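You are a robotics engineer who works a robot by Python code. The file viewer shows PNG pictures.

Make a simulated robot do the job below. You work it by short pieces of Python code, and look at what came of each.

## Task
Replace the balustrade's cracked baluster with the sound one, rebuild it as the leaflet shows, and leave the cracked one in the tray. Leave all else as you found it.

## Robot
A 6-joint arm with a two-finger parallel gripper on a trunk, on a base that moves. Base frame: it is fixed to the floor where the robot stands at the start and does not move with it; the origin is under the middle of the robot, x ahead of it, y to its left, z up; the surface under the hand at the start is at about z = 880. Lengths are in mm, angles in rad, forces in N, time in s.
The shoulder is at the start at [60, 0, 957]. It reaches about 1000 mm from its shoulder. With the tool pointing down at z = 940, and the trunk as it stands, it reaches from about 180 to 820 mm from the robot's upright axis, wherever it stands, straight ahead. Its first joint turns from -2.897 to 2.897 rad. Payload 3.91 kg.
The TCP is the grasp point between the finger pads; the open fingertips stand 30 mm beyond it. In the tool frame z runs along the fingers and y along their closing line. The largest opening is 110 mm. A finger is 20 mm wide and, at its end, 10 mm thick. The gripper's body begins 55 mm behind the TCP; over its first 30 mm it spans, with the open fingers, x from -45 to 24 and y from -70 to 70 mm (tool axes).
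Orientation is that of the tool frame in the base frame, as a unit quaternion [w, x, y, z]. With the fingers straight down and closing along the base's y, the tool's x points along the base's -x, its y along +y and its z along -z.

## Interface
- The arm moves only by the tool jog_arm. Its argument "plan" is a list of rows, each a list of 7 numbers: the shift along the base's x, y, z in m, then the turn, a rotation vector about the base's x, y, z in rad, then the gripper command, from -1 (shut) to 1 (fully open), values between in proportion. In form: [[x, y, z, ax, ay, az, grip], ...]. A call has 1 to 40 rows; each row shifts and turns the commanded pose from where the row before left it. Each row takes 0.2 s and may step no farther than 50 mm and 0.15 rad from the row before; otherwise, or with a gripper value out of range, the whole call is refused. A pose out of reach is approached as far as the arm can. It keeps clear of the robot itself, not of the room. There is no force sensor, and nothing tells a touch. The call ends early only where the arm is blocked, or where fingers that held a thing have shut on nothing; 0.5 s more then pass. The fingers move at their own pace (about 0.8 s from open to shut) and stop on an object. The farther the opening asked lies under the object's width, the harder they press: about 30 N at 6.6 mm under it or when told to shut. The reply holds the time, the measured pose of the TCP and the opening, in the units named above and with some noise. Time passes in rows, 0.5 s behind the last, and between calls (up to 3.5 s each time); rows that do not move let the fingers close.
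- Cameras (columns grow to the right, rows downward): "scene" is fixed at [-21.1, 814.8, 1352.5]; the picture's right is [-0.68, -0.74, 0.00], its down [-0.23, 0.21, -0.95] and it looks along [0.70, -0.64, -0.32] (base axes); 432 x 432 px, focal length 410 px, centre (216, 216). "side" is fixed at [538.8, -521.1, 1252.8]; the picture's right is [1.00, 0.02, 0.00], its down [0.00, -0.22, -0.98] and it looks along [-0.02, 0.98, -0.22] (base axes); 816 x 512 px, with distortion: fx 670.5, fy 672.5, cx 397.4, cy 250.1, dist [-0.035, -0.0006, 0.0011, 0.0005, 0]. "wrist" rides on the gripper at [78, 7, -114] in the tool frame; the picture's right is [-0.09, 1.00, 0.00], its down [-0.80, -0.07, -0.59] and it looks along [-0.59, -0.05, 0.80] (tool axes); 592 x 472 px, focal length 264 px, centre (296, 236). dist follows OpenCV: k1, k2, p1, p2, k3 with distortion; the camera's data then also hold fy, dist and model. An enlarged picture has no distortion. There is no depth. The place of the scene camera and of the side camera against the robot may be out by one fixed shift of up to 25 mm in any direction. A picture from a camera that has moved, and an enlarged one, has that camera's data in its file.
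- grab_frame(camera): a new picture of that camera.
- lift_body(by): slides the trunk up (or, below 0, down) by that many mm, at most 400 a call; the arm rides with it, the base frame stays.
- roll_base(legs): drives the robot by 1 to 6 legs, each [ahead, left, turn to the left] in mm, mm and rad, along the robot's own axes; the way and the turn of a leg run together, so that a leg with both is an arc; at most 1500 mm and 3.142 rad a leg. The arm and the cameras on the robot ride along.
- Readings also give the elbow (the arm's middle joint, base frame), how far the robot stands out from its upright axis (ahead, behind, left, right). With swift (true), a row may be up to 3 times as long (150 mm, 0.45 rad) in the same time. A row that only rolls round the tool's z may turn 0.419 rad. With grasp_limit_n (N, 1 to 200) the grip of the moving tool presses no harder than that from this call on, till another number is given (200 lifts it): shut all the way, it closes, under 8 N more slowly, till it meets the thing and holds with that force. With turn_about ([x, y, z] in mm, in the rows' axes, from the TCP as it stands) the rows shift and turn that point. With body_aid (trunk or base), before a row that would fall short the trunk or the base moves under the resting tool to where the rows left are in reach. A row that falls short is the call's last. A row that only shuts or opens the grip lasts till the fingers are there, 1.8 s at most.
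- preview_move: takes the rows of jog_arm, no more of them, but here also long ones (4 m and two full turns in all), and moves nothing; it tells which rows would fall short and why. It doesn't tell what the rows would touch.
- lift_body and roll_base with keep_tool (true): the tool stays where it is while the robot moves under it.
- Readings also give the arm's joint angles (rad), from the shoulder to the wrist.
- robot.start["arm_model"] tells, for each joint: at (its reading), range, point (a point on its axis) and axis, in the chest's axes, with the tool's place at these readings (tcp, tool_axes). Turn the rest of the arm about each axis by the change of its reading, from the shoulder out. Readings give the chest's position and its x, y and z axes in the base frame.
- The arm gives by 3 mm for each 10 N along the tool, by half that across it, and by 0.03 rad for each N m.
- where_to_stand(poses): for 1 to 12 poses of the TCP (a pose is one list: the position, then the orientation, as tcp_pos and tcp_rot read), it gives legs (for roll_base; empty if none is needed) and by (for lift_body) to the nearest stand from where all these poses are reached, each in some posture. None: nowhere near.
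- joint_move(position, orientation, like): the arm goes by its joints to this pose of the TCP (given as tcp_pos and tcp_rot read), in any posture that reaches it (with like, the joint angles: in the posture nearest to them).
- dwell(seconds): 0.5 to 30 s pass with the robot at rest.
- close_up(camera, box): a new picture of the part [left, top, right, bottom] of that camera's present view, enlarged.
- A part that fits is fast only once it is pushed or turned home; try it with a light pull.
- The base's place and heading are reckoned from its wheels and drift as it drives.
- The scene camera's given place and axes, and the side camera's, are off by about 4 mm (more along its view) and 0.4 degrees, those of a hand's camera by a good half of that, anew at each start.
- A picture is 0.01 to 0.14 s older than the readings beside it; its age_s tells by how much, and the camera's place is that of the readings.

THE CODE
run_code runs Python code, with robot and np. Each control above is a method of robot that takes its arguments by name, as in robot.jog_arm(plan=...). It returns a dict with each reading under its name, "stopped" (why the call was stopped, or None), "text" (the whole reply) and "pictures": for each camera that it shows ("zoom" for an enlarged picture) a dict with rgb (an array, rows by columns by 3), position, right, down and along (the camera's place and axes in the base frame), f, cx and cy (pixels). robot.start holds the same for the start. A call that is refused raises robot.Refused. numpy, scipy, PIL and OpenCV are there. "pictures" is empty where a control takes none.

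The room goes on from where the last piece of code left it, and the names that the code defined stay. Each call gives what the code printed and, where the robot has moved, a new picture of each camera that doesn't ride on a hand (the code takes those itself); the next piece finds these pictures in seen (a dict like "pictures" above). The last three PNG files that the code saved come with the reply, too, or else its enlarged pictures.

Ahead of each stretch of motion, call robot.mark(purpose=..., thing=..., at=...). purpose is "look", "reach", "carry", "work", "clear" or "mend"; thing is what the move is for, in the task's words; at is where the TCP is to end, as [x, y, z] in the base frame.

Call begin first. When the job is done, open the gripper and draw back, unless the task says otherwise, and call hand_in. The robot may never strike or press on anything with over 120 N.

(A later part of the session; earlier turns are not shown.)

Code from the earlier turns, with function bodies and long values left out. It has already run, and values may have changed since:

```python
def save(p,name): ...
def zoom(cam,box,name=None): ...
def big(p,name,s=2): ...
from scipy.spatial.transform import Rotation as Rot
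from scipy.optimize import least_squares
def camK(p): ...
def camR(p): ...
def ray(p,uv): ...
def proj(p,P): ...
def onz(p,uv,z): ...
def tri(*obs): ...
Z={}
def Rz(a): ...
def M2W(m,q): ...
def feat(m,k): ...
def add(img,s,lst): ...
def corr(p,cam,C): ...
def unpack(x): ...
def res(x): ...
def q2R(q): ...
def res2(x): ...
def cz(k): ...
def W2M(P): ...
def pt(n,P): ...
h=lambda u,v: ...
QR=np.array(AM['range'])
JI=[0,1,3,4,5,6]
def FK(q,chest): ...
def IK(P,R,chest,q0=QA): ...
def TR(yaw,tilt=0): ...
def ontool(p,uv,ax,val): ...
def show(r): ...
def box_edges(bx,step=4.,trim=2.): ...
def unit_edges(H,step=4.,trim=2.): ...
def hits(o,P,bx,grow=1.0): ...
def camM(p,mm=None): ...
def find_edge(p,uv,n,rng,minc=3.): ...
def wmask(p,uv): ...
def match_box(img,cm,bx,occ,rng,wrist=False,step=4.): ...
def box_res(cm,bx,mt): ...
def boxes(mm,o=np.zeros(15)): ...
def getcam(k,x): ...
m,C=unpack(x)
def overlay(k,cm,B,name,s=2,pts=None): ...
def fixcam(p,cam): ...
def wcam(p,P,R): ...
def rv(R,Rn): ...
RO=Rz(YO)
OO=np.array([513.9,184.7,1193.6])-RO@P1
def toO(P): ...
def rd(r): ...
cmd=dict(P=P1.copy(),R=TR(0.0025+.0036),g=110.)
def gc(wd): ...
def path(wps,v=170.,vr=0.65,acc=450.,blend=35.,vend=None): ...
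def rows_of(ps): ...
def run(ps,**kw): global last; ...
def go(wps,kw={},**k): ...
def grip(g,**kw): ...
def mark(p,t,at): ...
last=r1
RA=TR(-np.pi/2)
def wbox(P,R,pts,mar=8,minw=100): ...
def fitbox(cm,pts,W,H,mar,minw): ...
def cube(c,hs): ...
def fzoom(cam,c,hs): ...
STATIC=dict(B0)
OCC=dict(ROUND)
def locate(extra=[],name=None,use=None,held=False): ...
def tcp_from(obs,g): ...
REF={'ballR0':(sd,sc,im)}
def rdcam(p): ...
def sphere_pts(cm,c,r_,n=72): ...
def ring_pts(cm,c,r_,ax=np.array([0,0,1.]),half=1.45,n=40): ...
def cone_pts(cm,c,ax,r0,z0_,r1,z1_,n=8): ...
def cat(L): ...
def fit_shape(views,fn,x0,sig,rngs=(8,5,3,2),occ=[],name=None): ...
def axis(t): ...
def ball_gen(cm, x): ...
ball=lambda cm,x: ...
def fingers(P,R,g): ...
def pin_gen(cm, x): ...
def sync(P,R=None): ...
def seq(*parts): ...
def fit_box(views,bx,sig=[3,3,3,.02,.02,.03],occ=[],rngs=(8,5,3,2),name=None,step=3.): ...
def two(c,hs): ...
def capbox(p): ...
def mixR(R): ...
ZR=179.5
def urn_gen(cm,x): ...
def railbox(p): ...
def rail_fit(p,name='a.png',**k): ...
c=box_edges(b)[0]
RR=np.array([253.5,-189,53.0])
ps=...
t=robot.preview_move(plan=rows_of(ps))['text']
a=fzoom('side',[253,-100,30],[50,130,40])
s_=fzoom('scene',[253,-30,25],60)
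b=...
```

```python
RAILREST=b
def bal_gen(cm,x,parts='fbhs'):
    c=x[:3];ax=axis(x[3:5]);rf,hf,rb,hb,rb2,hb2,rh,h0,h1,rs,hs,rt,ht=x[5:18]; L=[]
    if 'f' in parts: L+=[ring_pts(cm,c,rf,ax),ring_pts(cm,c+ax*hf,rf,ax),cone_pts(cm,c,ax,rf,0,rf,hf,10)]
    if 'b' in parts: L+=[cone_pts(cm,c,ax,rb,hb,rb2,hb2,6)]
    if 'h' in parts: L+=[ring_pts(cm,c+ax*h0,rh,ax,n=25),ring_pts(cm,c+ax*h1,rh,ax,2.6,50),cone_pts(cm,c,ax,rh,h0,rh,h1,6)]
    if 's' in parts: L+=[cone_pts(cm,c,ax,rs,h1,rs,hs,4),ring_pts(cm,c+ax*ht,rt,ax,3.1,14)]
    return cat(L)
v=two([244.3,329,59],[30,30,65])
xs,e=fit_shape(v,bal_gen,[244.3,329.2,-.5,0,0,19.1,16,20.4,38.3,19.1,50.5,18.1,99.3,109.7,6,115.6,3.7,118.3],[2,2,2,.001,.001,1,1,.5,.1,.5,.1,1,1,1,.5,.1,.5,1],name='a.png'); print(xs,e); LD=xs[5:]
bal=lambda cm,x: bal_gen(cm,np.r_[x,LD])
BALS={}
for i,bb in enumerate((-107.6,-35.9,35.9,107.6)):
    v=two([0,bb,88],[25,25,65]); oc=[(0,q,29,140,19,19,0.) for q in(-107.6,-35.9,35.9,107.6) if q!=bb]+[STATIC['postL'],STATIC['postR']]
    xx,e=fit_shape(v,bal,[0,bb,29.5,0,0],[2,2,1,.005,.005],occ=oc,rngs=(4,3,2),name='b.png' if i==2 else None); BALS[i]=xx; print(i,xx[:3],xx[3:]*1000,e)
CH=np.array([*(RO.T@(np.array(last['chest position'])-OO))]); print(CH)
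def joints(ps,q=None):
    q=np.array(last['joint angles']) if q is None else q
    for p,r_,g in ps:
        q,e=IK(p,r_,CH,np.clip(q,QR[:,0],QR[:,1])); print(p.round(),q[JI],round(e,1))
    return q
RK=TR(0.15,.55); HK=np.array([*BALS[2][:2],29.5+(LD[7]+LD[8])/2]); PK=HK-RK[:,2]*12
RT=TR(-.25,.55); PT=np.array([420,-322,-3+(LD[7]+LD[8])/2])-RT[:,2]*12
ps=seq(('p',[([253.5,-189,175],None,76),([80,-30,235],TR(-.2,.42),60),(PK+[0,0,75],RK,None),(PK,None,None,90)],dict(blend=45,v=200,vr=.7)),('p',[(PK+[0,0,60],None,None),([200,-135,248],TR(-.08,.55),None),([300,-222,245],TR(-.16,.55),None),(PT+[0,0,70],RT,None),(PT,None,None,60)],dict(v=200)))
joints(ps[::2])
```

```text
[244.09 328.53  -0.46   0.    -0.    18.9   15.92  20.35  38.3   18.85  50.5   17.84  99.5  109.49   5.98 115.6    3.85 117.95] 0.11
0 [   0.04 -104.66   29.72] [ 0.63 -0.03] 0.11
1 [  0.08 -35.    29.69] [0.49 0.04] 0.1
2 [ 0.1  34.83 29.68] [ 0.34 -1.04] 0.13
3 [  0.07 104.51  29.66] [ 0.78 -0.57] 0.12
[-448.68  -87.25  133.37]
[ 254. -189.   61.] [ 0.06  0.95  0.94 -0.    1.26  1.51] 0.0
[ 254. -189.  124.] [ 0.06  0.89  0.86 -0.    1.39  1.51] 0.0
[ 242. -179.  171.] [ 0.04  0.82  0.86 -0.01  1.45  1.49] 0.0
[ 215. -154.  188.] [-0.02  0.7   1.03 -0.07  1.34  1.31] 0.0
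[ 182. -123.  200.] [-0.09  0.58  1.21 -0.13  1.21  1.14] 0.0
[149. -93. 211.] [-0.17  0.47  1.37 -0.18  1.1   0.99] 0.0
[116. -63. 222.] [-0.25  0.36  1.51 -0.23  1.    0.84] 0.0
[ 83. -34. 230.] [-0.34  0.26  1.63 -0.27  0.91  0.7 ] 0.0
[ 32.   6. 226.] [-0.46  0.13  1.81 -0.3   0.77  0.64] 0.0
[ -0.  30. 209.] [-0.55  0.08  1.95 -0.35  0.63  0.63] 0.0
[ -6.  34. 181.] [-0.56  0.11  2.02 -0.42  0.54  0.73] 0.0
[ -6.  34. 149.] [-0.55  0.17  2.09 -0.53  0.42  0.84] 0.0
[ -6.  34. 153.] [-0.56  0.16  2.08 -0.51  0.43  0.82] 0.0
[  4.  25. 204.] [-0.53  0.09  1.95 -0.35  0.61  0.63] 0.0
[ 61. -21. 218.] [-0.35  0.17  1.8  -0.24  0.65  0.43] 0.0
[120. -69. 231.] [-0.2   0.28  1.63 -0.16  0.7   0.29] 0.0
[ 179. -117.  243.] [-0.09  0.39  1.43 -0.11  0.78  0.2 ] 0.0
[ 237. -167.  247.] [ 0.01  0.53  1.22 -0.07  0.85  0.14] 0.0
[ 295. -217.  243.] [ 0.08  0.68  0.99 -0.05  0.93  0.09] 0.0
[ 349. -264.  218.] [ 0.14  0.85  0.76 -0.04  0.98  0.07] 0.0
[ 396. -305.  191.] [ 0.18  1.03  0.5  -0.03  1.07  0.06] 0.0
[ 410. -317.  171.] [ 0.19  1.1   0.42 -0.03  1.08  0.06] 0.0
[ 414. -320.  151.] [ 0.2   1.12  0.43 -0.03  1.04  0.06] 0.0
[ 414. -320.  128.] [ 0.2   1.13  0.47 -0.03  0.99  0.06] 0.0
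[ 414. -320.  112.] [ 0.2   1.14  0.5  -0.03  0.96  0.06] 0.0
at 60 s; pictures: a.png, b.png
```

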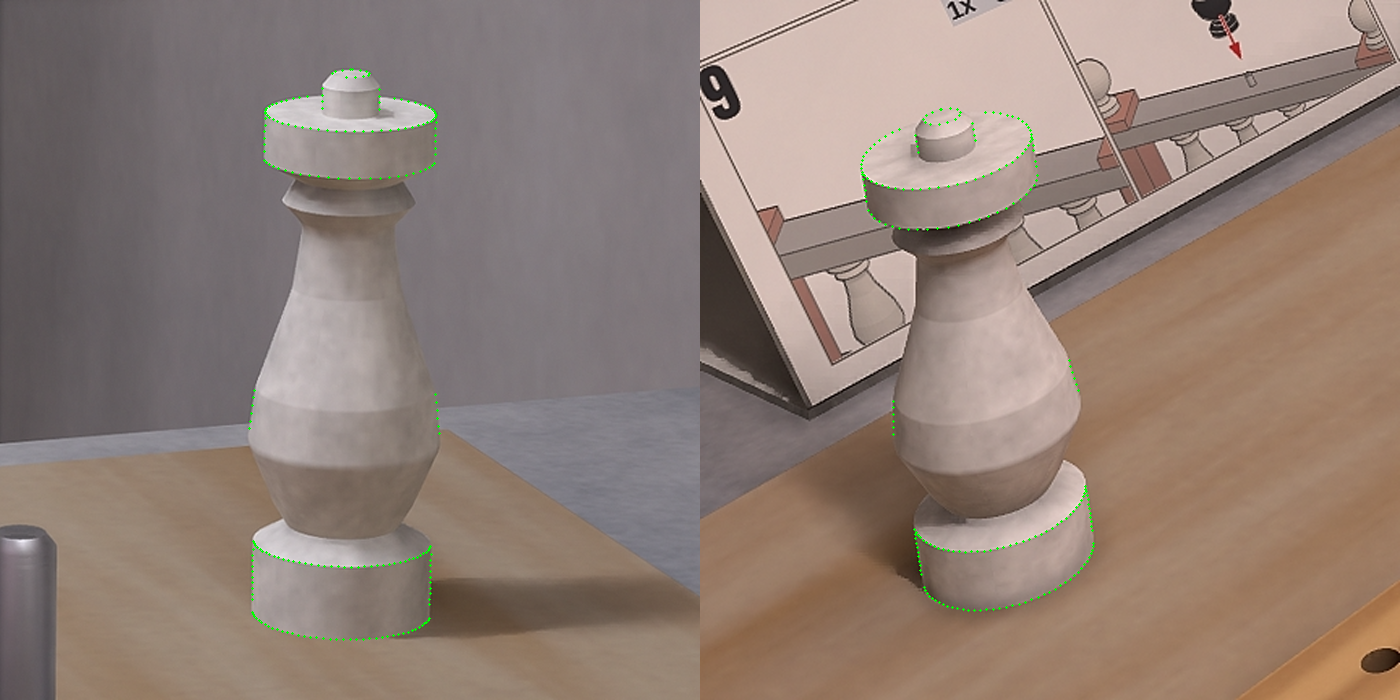

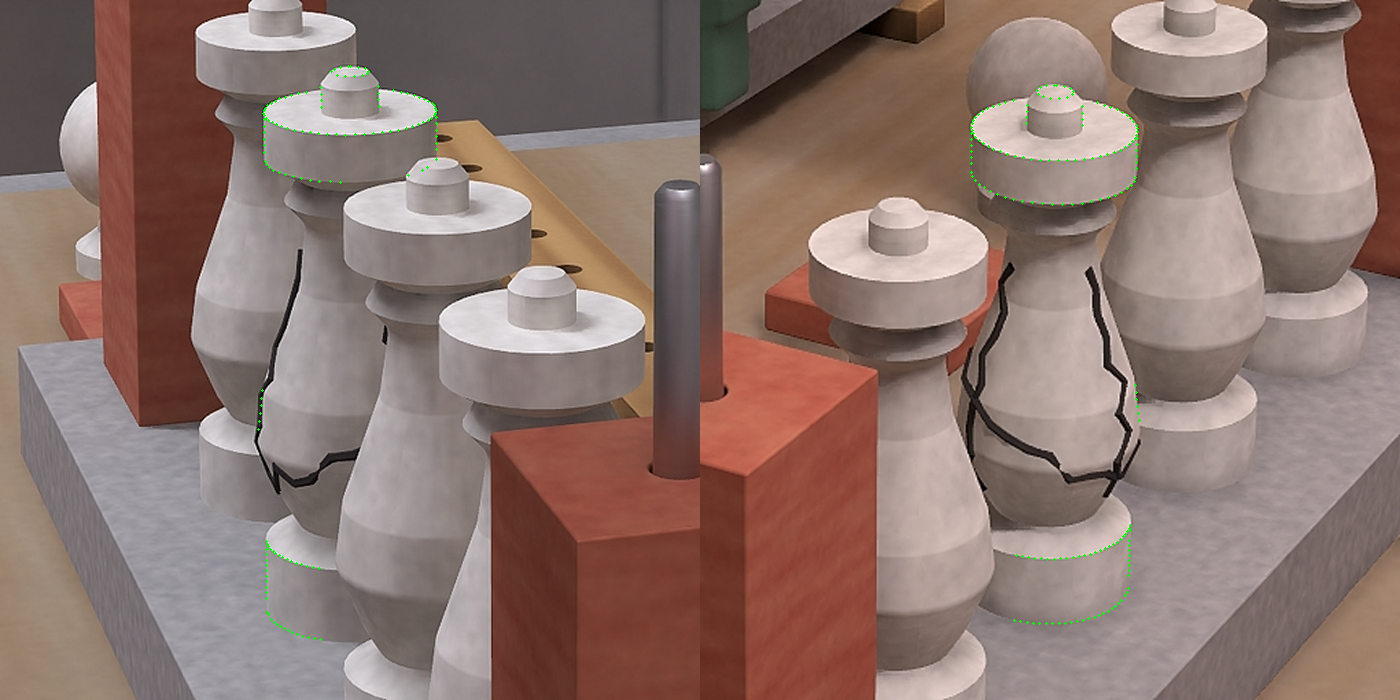

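```python
for i in range(4): OCC[f'bal{i}']=(0,BALS[i][1],29,146,19,19,0.)
RK=TR(0.1,.52); PK=HK-RK[:,2]*12; RT=TR(-.25,.52)
mark('clear','top rail',RR+[0,0,100]); grip(76)
mark('reach','cracked baluster',PK)
sync(cmd['P']+[.5,.5,0],Rot.from_rotvec([0,.002,-.002]).as_matrix()@RA)
go([([253.5,-189,180],None,76),([80,-30,235],TR(-.2,.42),53),(PK+[0,0,75],RK,None),(PK+[0,0,30],None,None,90)],blend=40,v=200,vr=.7)
STATIC['railrest']=RAILREST
P,R,im=locate(name='a.png',use=['base','postL','postR'])
```

```text
t=60.7 rows=1 stopped=None cmd=[ 253.5 -189.    53. ] read-cmd=[-0.1   1.25 -1.73] rot=[ 0.41  2.8  -1.91] grip=75.8 chest z=1026.6
t=65.6 rows=22 stopped=None cmd=[ -5.83  34.23 174.41] read-cmd=[-2.65  0.62 -1.64] rot=[-0.64  4.31  2.64] grip=52.9 chest z=1026.9
seen TCP [ -8.83  32.89 174.76] seen-cmd [-3.   -1.35  0.34] rot [-0.39  5.78  2.2 ] n 244 med 0.22
at 66 s; pictures: scene, side, a.png
```

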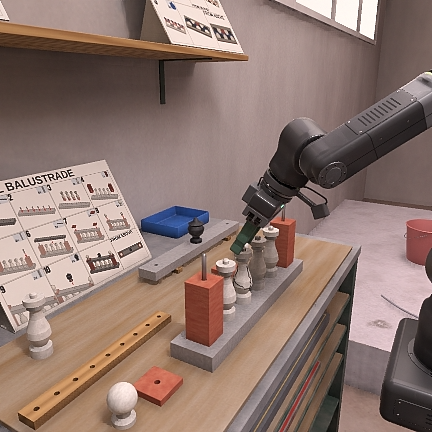

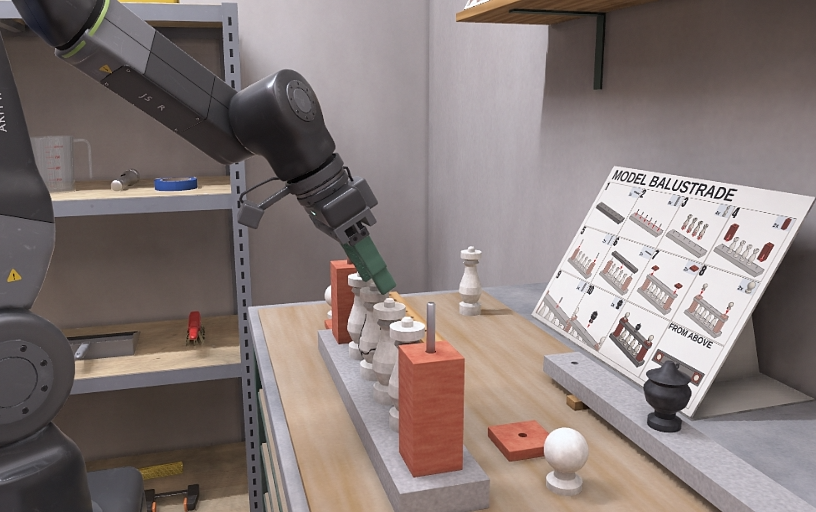

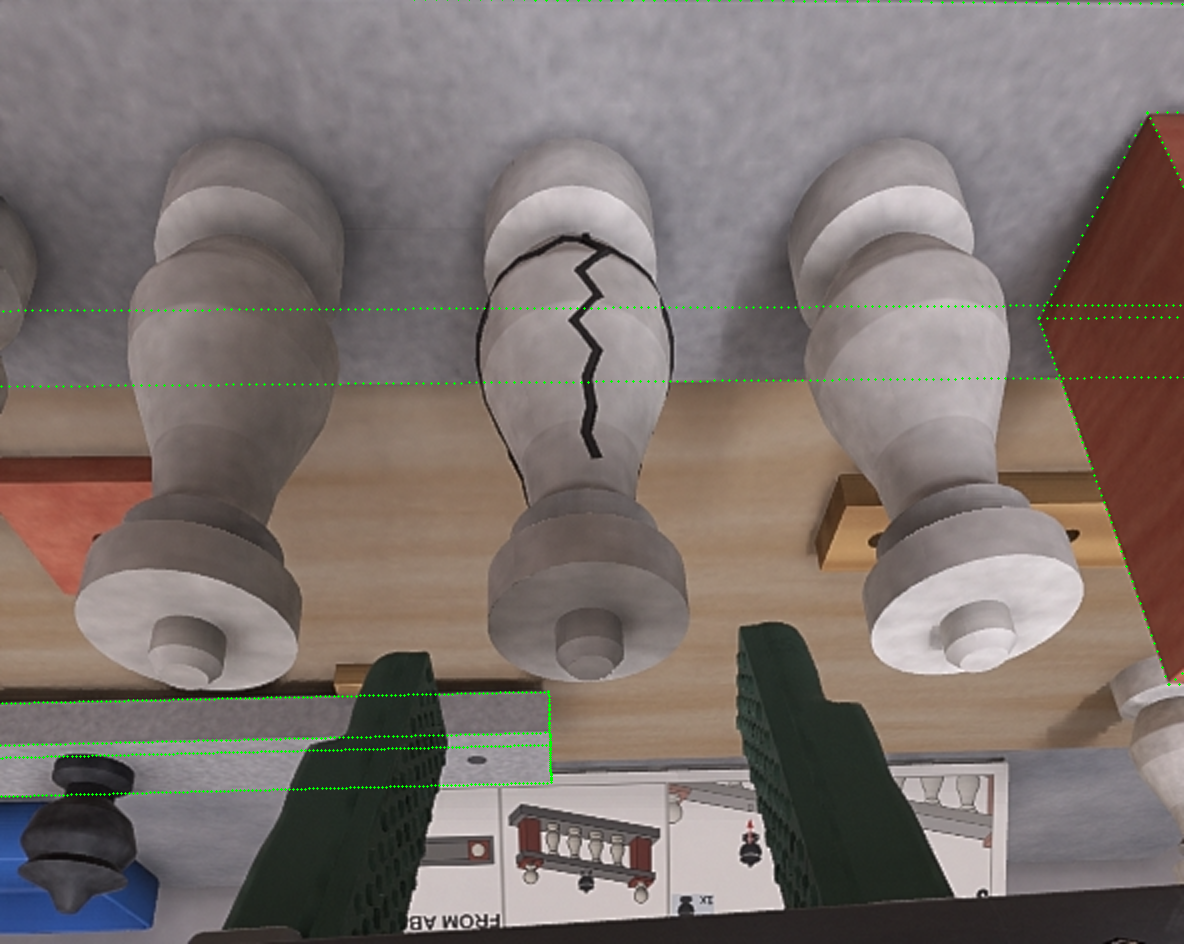

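```python
wv=zoom('wrist',[60,190,200,300]); wvc=wcam(wv,P,R); REF['tray']=(wv,wvc)
xx,e=fit_shape([(im,wcam(im,P,R))],bal,BALS[2],[2,2,2,.001,.001],rngs=(5,3,2)); print('wrist sees',xx[:3]-BALS[2][:3],e)
sync(P-(xx[:3]-BALS[2][:3])*.7,mixR(R))
run(seq(('p',[(PK+[0,0,14],RK,None,50),(PK,None,None,50)]),('g',0)))
OCC.pop('bal2')
def bal_fit(p,name='a.png',t=(0,0),wr=True):
    P,R,im_=locate(use=['base','postL','postR'],extra=[(p[0],p[1],p[2],p[2]+116,20,20,0.)])
    v=two([p[0],p[1],p[2]+50],[25,25,72]); oc=list(OCC.values())+[STATIC['postL'],STATIC['postR']]+fingers(P,R,last['grip_width'])
    x2,e2=fit_shape(v,bal,[*p,*t],[3,3,3,.02,.02],occ=oc); print('fixed',x2[:3],x2[3:]*1000,e2)
    x1,e1=fit_shape([(im_,wcam(im_,P,R))],bal,x2,[3,3,3,.02,.02],occ=oc,rngs=(5,3,2)); print('wrist',x1[:3],x1[3:]*1000,e1)
    xx,e=fit_shape(v+[(im_,wcam(im_,P,R))],bal,x2,[3,3,3,.02,.02],occ=oc,name=name,rngs=(5,3,2)); print('all',xx[:3],xx[3:]*1000,e); return xx,P,R,im_
xx,P,R,im=bal_fit(BALS[2][:3])
```

```text
wrist sees [-0.44 -0.12  0.88] 0.2
t=67.7 rows=5 stopped=None cmd=[ -5.83  34.23 144.41] read-cmd=[ 0.85  2.17 -0.04] rot=[ 5.18 -6.48  0.24] grip=35.0 chest z=1027.0
seen TCP [ -5.81  34.87 146.1 ] seen-cmd [0.02 0.64 1.69] rot [ 5.26 -4.77  0.41] n 360 med 0.09
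fixed [-0.04 34.73 29.76] [-1.74  6.14] 0.14
wrist [-0.41 34.58 30.49] [-2.25  8.19] 0.15
all [-0.09 34.61 29.88] [-0.63  7.71] 0.26
at 68 s; pictures: scene, side
```

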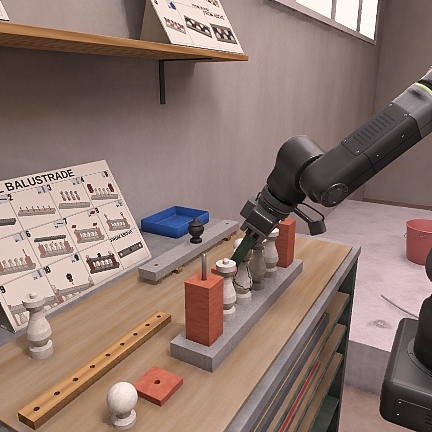

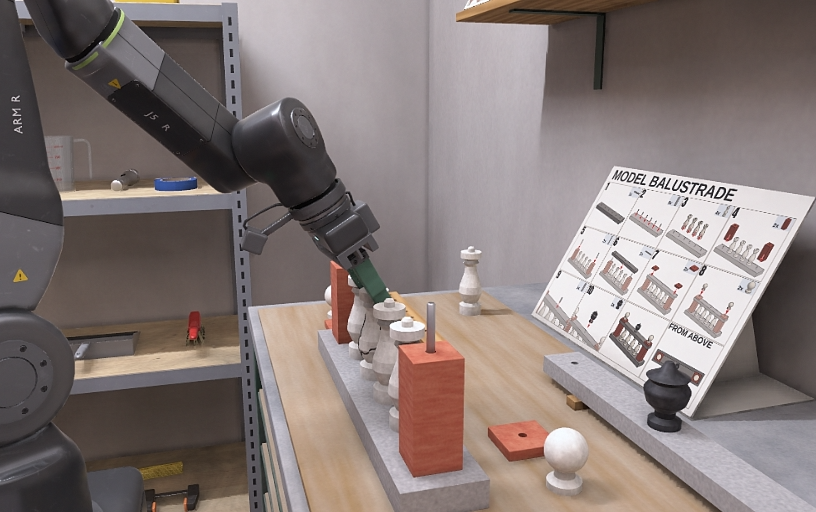

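```python
PT=np.array([420,-322,-3+104.5])-RT[:,2]*12
mark('carry','cracked baluster',PT)
go([(PK+[0,0,38],None,None,45)])
xx,P,R,im=bal_fit(BALS[2][:3]+[0,0,37.3],name=None)
big(im,'a.png'); v=two([0,35,55],35); save(v[0][0],'b.png'); big(v[1][0],'c.png')
```

```text
t=69.8 rows=5 stopped=None cmd=[ -5.83  34.23 182.41] read-cmd=[ 1.38 -0.91 -1.44] rot=[ 3.16 -1.88  1.45] grip=35.0 chest z=1026.9
seen TCP [ -4.5   32.68 182.33] seen-cmd [ 1.33 -1.55 -0.08] rot [ 2.85 -0.62  1.42] n 225 med 0.21
fixed [ 0.74 32.32 65.85] [1.1  8.78] 0.12
wrist [ 0.4  32.12 66.7 ] [ 2.23 10.55] 0.13
all [ 0.8  32.14 65.91] [ 1.09 10.36] 0.25
at 70 s; pictures: scene, side, a.png, b.png, c.png
```

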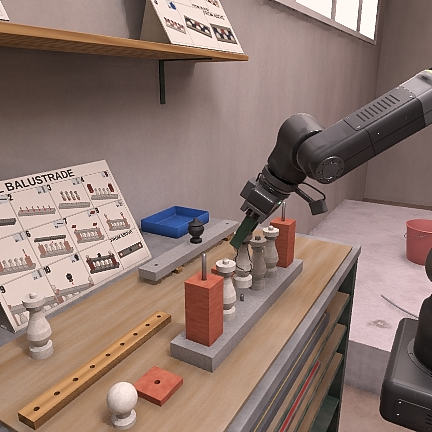

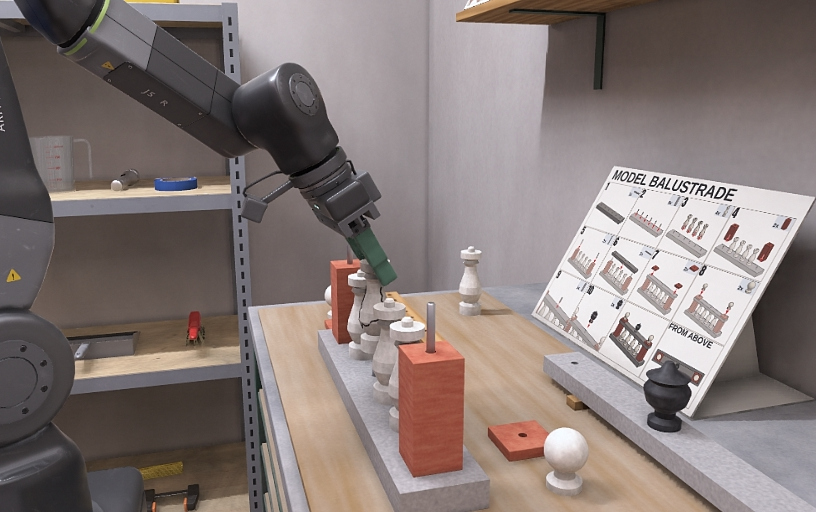

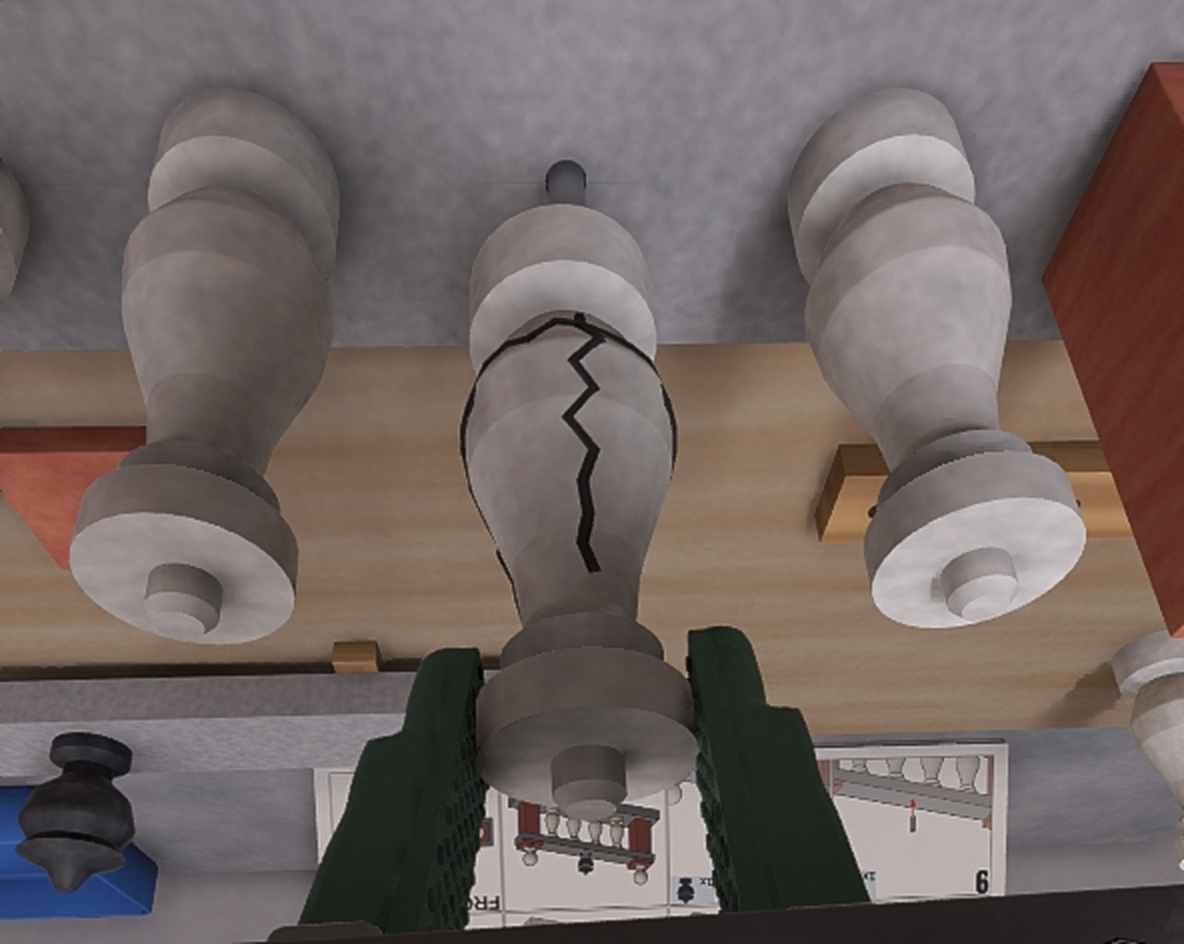

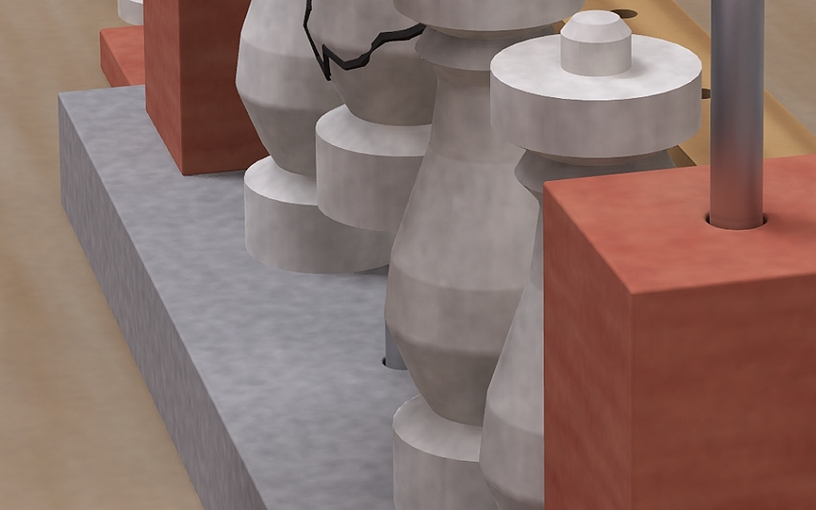

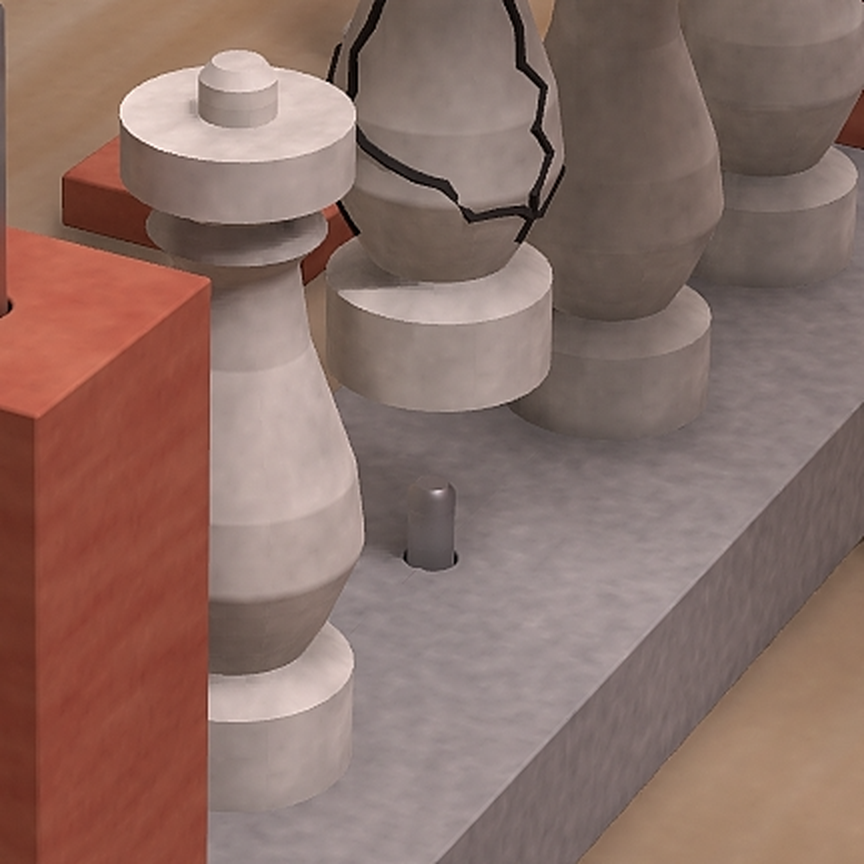

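```python
X,e=tri((wcam(im,P,R),h(158,860)),(fixcam(Z['sc_T'],'scene'),h(50,216))); print('tray corner',X,e)
sync(P,mixR(R)); BH_=R.T@(xx[:3]-P); BAX=R.T@axis(xx[3:])
ps=path([(PK+[60,0,75],None,None),([200,-135,250],TR(-.08,.52),None),([300,-222,247],TR(-.16,.52),None),(PT+[0,0,85],RT,None),(PT+[0,0,40],None,None,90)],v=190,acc=350)
t=robot.preview_move(plan=rows_of(ps))['text']; print(t); assert 'every row is in reach' in t and abs(X[0]-514)<25
run(ps)
P,R=rd(last); w=robot.grab_frame(camera='wrist')['pictures']['wrist']; big(w,'a.png')
s_=fzoom('scene',[440,-350,50],[75,100,70]); big(s_,'b.png')
```

```text
tray corner [ 518.68 -271.13    7.47] [20.46, 20.46]
every row is in reach
t=75.1 rows=21 stopped=None cmd=[ 414.22 -320.52  151.91] read-cmd=[-1.42  1.57 -2.14] rot=[ 0.74 -2.26 -1.16] grip=35.0 chest z=1026.7
at 75 s; pictures: scene, side, a.png, b.png
```

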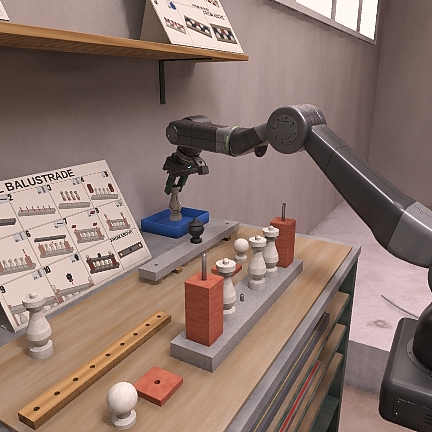

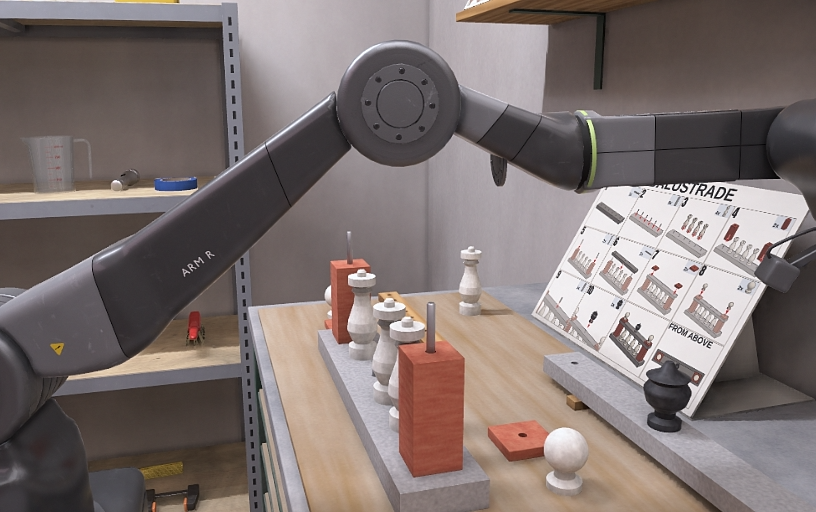

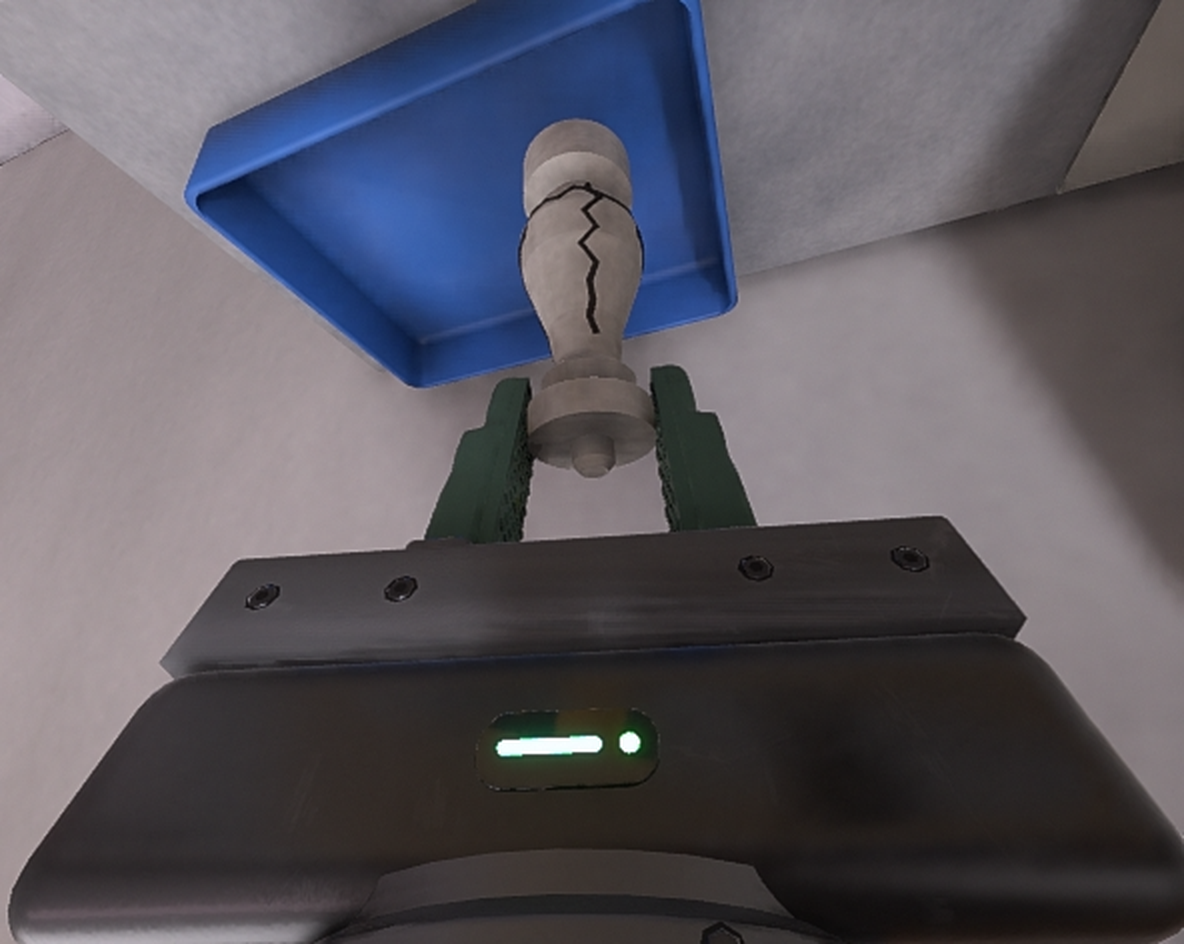

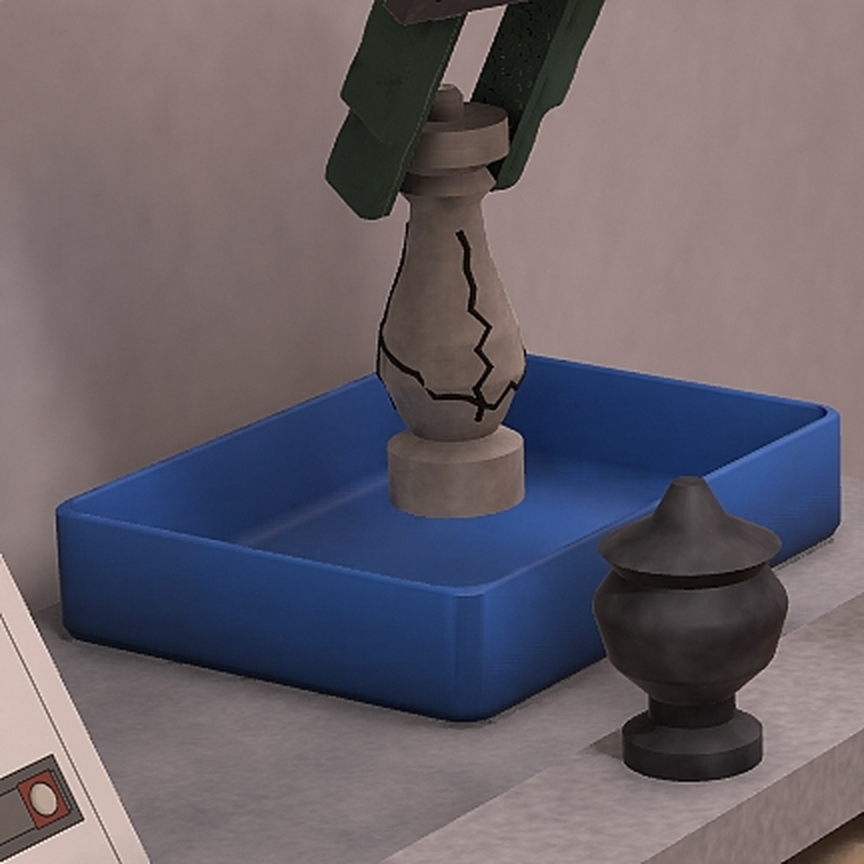

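```python
Pc,Rc=rdcam(w); P=(P+Pc)/2+[.5,0,1]; im=w; R=Rot.from_rotvec(rv(Rc,R)/2).as_matrix()@R; wc=wcam(w,P,R)
ax_=R@BAX; f0=np.r_[P+R@BH_,ax_[:2]]; print('foot expected',f0)
xx,e=fit_shape([(s_,s_)],bal,f0,[1,1,3,.01,.01],occ=fingers(P,R,35)); print('scene',xx,e)
x1,e=fit_shape([(w,wc)],bal,f0,[1,1,1,.01,.01],occ=fingers(P,R,35),rngs=(3,2)); print('wrist',x1,e)
def line_res(cm,uvs,A,B_):
    a,b=proj(cm,[A,B_]); n=np.array([a[1]-b[1],b[0]-a[0]]); n/=np.linalg.norm(n); return [(np.array(u)/2-a)@n for u in uvs]
def ft(t):
    a0,a1,b0,b1,zb_,zt=t; r=[]
    r+=line_res(s_,[(80,642),(440,719)],[a0,b1,zb_],[a1,b1,zb_])+line_res(s_,[(500,714),(830,540)],[a0,b1,zb_],[a0,b0,zb_])
    r+=line_res(s_,[(70,499),(370,375)],[a1,b1,zt],[a1,b0,zt])+line_res(s_,[(535,354),(820,402)],[a0,b0,zt],[a1,b0,zt])
    r+=line_res(wc,[(215,125),(472,2)],[a0,b1,zb_],[a0,b0,zb_])+line_res(wc,[(192,207),(405,382)],[a0,b0,zt],[a1,b0,zt])
    r+=line_res(wc,[(430,386),(725,314)],[a1,b1,zt],[a1,b0,zt])+line_res(wc,[(704,20),(737,295)],[a0,b1,zt],[a1,b1,zt])
    return r
s=least_squares(ft,[370,515,-450,-257,-5,32]); print(s.x,s.fun); TRAY=s.x
for n,uv in(('bench at wall',(800,262)),): print(onz(wc,h(*uv),TRAY[4]))
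big(zoom('wrist',[90,0,380,200]),'a.png')
```

```text
foot expected [ 419.34 -321.4    34.48    0.      0.01]
scene [ 418.51 -321.07   34.03    0.01    0.  ] 0.17
wrist [ 418.95 -321.28   35.13    0.01    0.01] 0.1
[ 379.93  525.46 -468.44 -271.29  -11.63   27.25] [-0.06  1.13  0.39  1.29  0.36  0.48 -0.1   0.55 -0.85 -0.12 -0.23 -0.08 -0.32 -0.74 -0.63  0.27]
[ 547.09 -233.95  -11.63]
at 75 s; pictures: a.png
```

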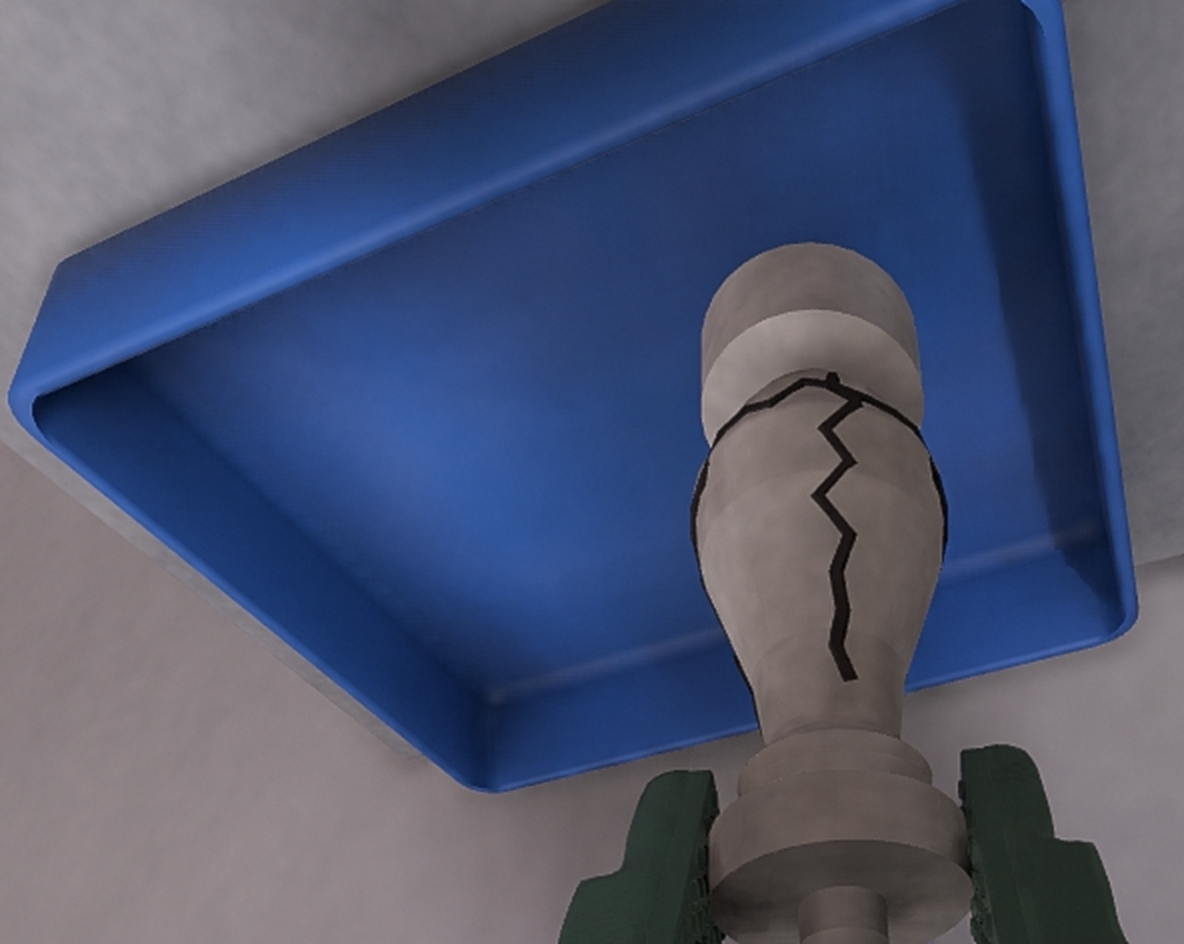

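```python
foot=np.array([418.9,-321.2,34.4]); tgt=np.array([432,-338,-9.7]); d=tgt-foot; Pread0=rd(last)[0]
ps=path([(cmd['P']+[d[0],d[1],-28],None,None,70),(cmd['P']+d,None,None,28)])
t=robot.preview_move(plan=rows_of(ps))['text']; print(t); assert 'every row is in reach' in t
mark('carry','cracked baluster',cmd['P']+d)
run(ps); print(rd(last)[0]-Pread0-d)
s2=fzoom('scene',[432,-338,50],[40,40,70]); xx,e=fit_shape([(s2,s2)],lambda cm,x:bal_gen(cm,np.r_[x,LD],'bhs'),[*tgt,0,0],[.7,.7,3,.005,.005],occ=fingers(cmd['P'],RT,35),name='a.png'); print(xx,e)
big(zoom('wrist',[190,0,420,200]),'b.png')
```

```text
every row is in reach
t=76.9 rows=7 stopped=None cmd=[ 427.32 -337.32  107.81] read-cmd=[-0.11  1.38  0.26] rot=[ 0.74 -2.26 -1.16] grip=35.0 chest z=1026.8
[ 1.31 -0.18  2.4 ]
[ 432.67 -337.52   -7.92    0.01    0.  ] 0.2
at 77 s; pictures: scene, side, a.png, b.png
```

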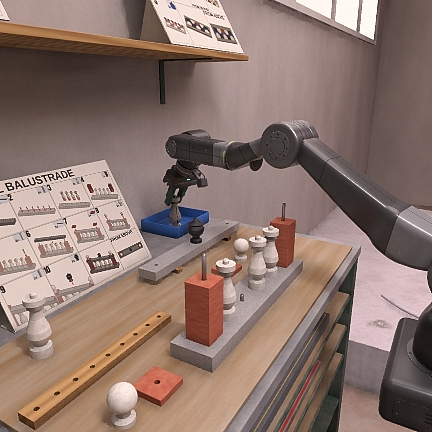

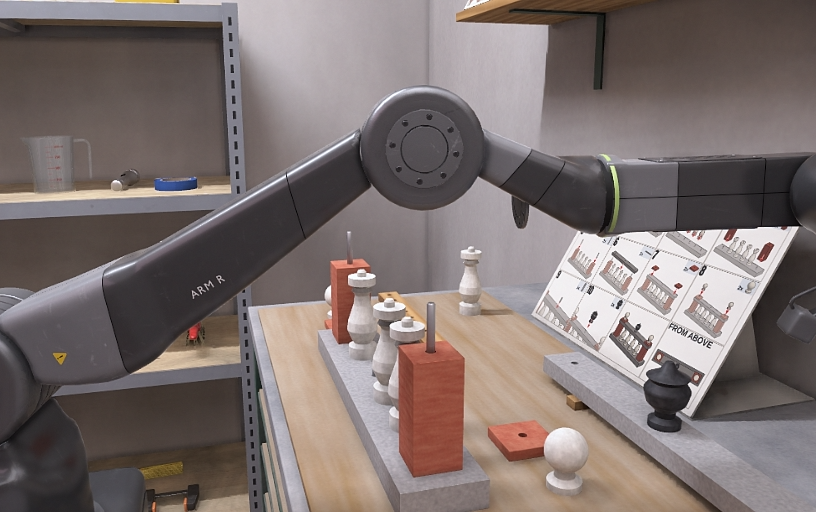

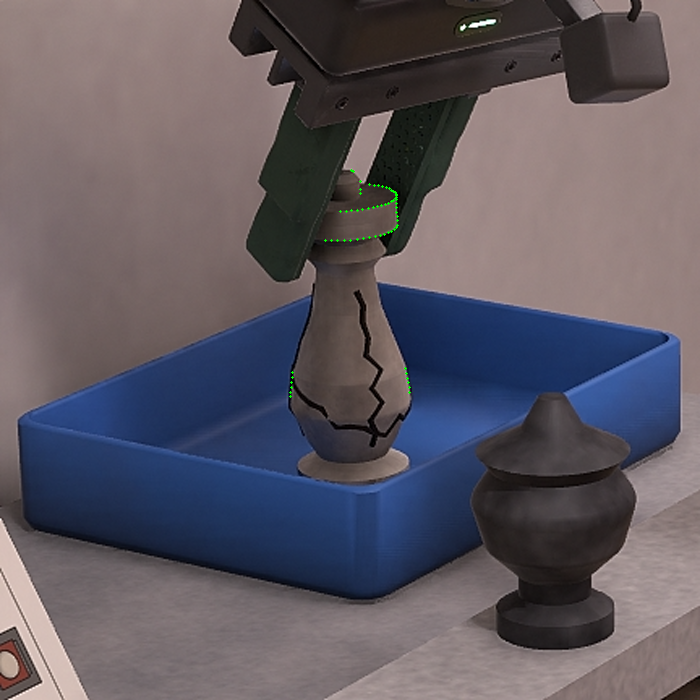

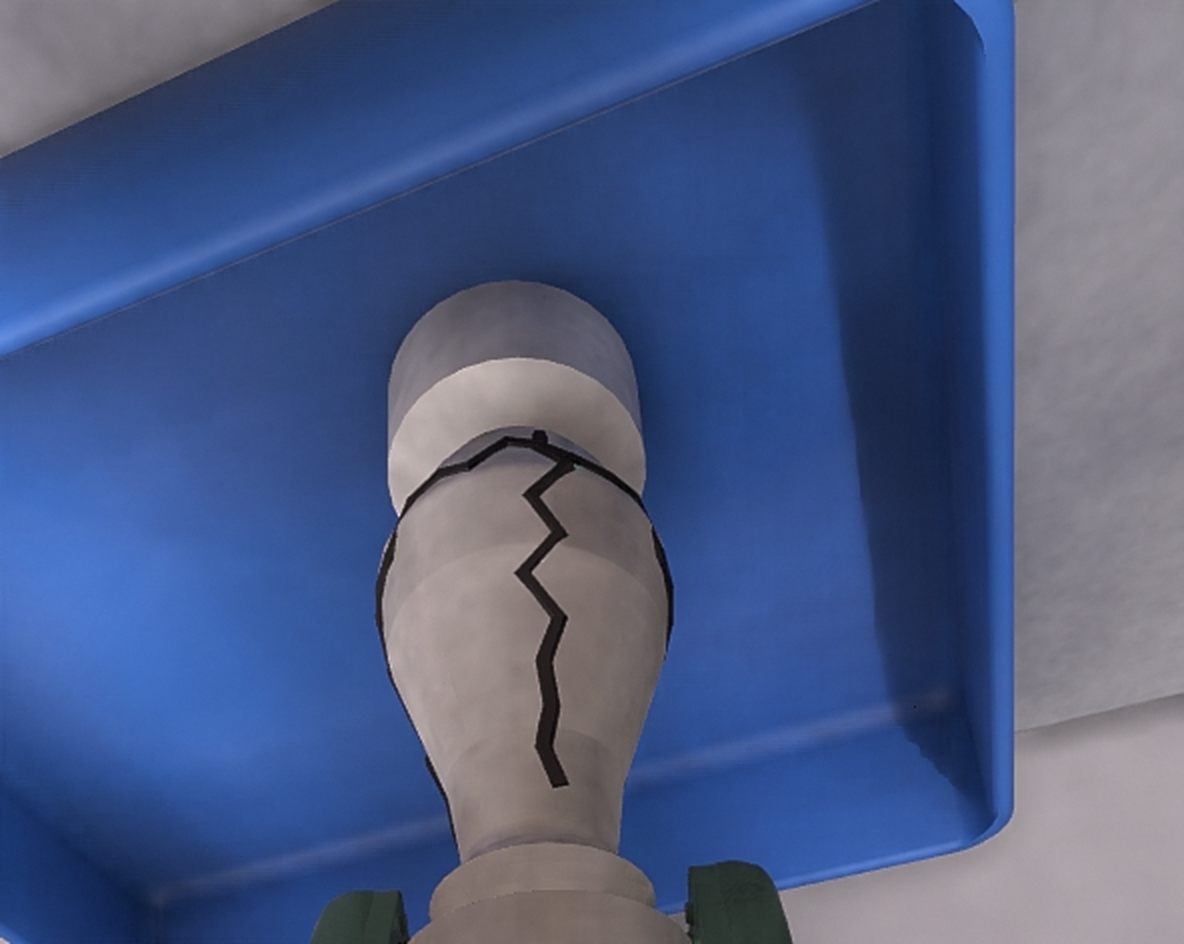

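```python
RS=TR(.45,.35); HS=np.array([xs[0],xs[1],xs[2]+104.5]); PS=HS-RS[:,2]*12
mark('clear','cracked baluster',cmd['P']-RT[:,2]*80); grip(62)
mark('reach','sound baluster',PS)
ps=path([(cmd['P']-RT[:,2]*85,None,62,150),([250,-50,205],TR(.05,.45),None),(PS+[-10,-8,85],RS,None),(PS+[0,0,32],None,None,90)],v=220,blend=45)
t=robot.preview_move(plan=rows_of(ps))['text']; print(t); assert 'every row is in reach' in t
run(ps)
im=zoom('wrist',[150,0,440,232]); P,R=rd(last); Pc,Rc=rdcam(im); P=(P+Pc)/2; R=Rot.from_rotvec(rv(Rc,R)/2).as_matrix()@R
xx,e=fit_shape([(im,wcam(im,P,R))],bal,xs[:5],[3,3,3,.002,.002],rngs=(12,8,5,3,2),occ=fingers(P,R,62),name='a.png'); print('wrist sees',xx[:3]-xs[:3],xx[3:]*1000,e); print(P-(xx[:3]-xs[:3])-cmd['P'])
big(fzoom('scene',[440,-350,50],[75,100,70]),'b.png')
v=two([0,35,45],30); xp,e=fit_shape(v,pin_gen,[0.1,34.9,44.5,0,0,4,2.7],[.5,.5,2,.01,.01,.05,.05],rngs=(4,3,2),occ=list(OCC.values()),name='c.png'); print('pin',xp,e)
```

```text
t=77.7 rows=1 stopped=None cmd=[ 427.32 -337.32  107.81] read-cmd=[ 0.73  1.75 -1.14] rot=[ 1.25 -0.4  -1.15] grip=61.6 chest z=1026.7
every row is in reach
t=83.6 rows=24 stopped=None cmd=[240.38 326.74 147.31] read-cmd=[ 0.33  2.08 -0.74] rot=[-1.4  -1.47 -5.25] grip=61.6 chest z=1026.0
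wrist sees [1.59 2.13 0.64] [-0.62 -0.33] 0.13
[-1.61  0.45 -1.18]
pin [ 0.02 34.88 43.69 -0.   -0.    3.99  2.7 ] 0.13
at 84 s; pictures: scene, side, a.png, b.png, c.png
```

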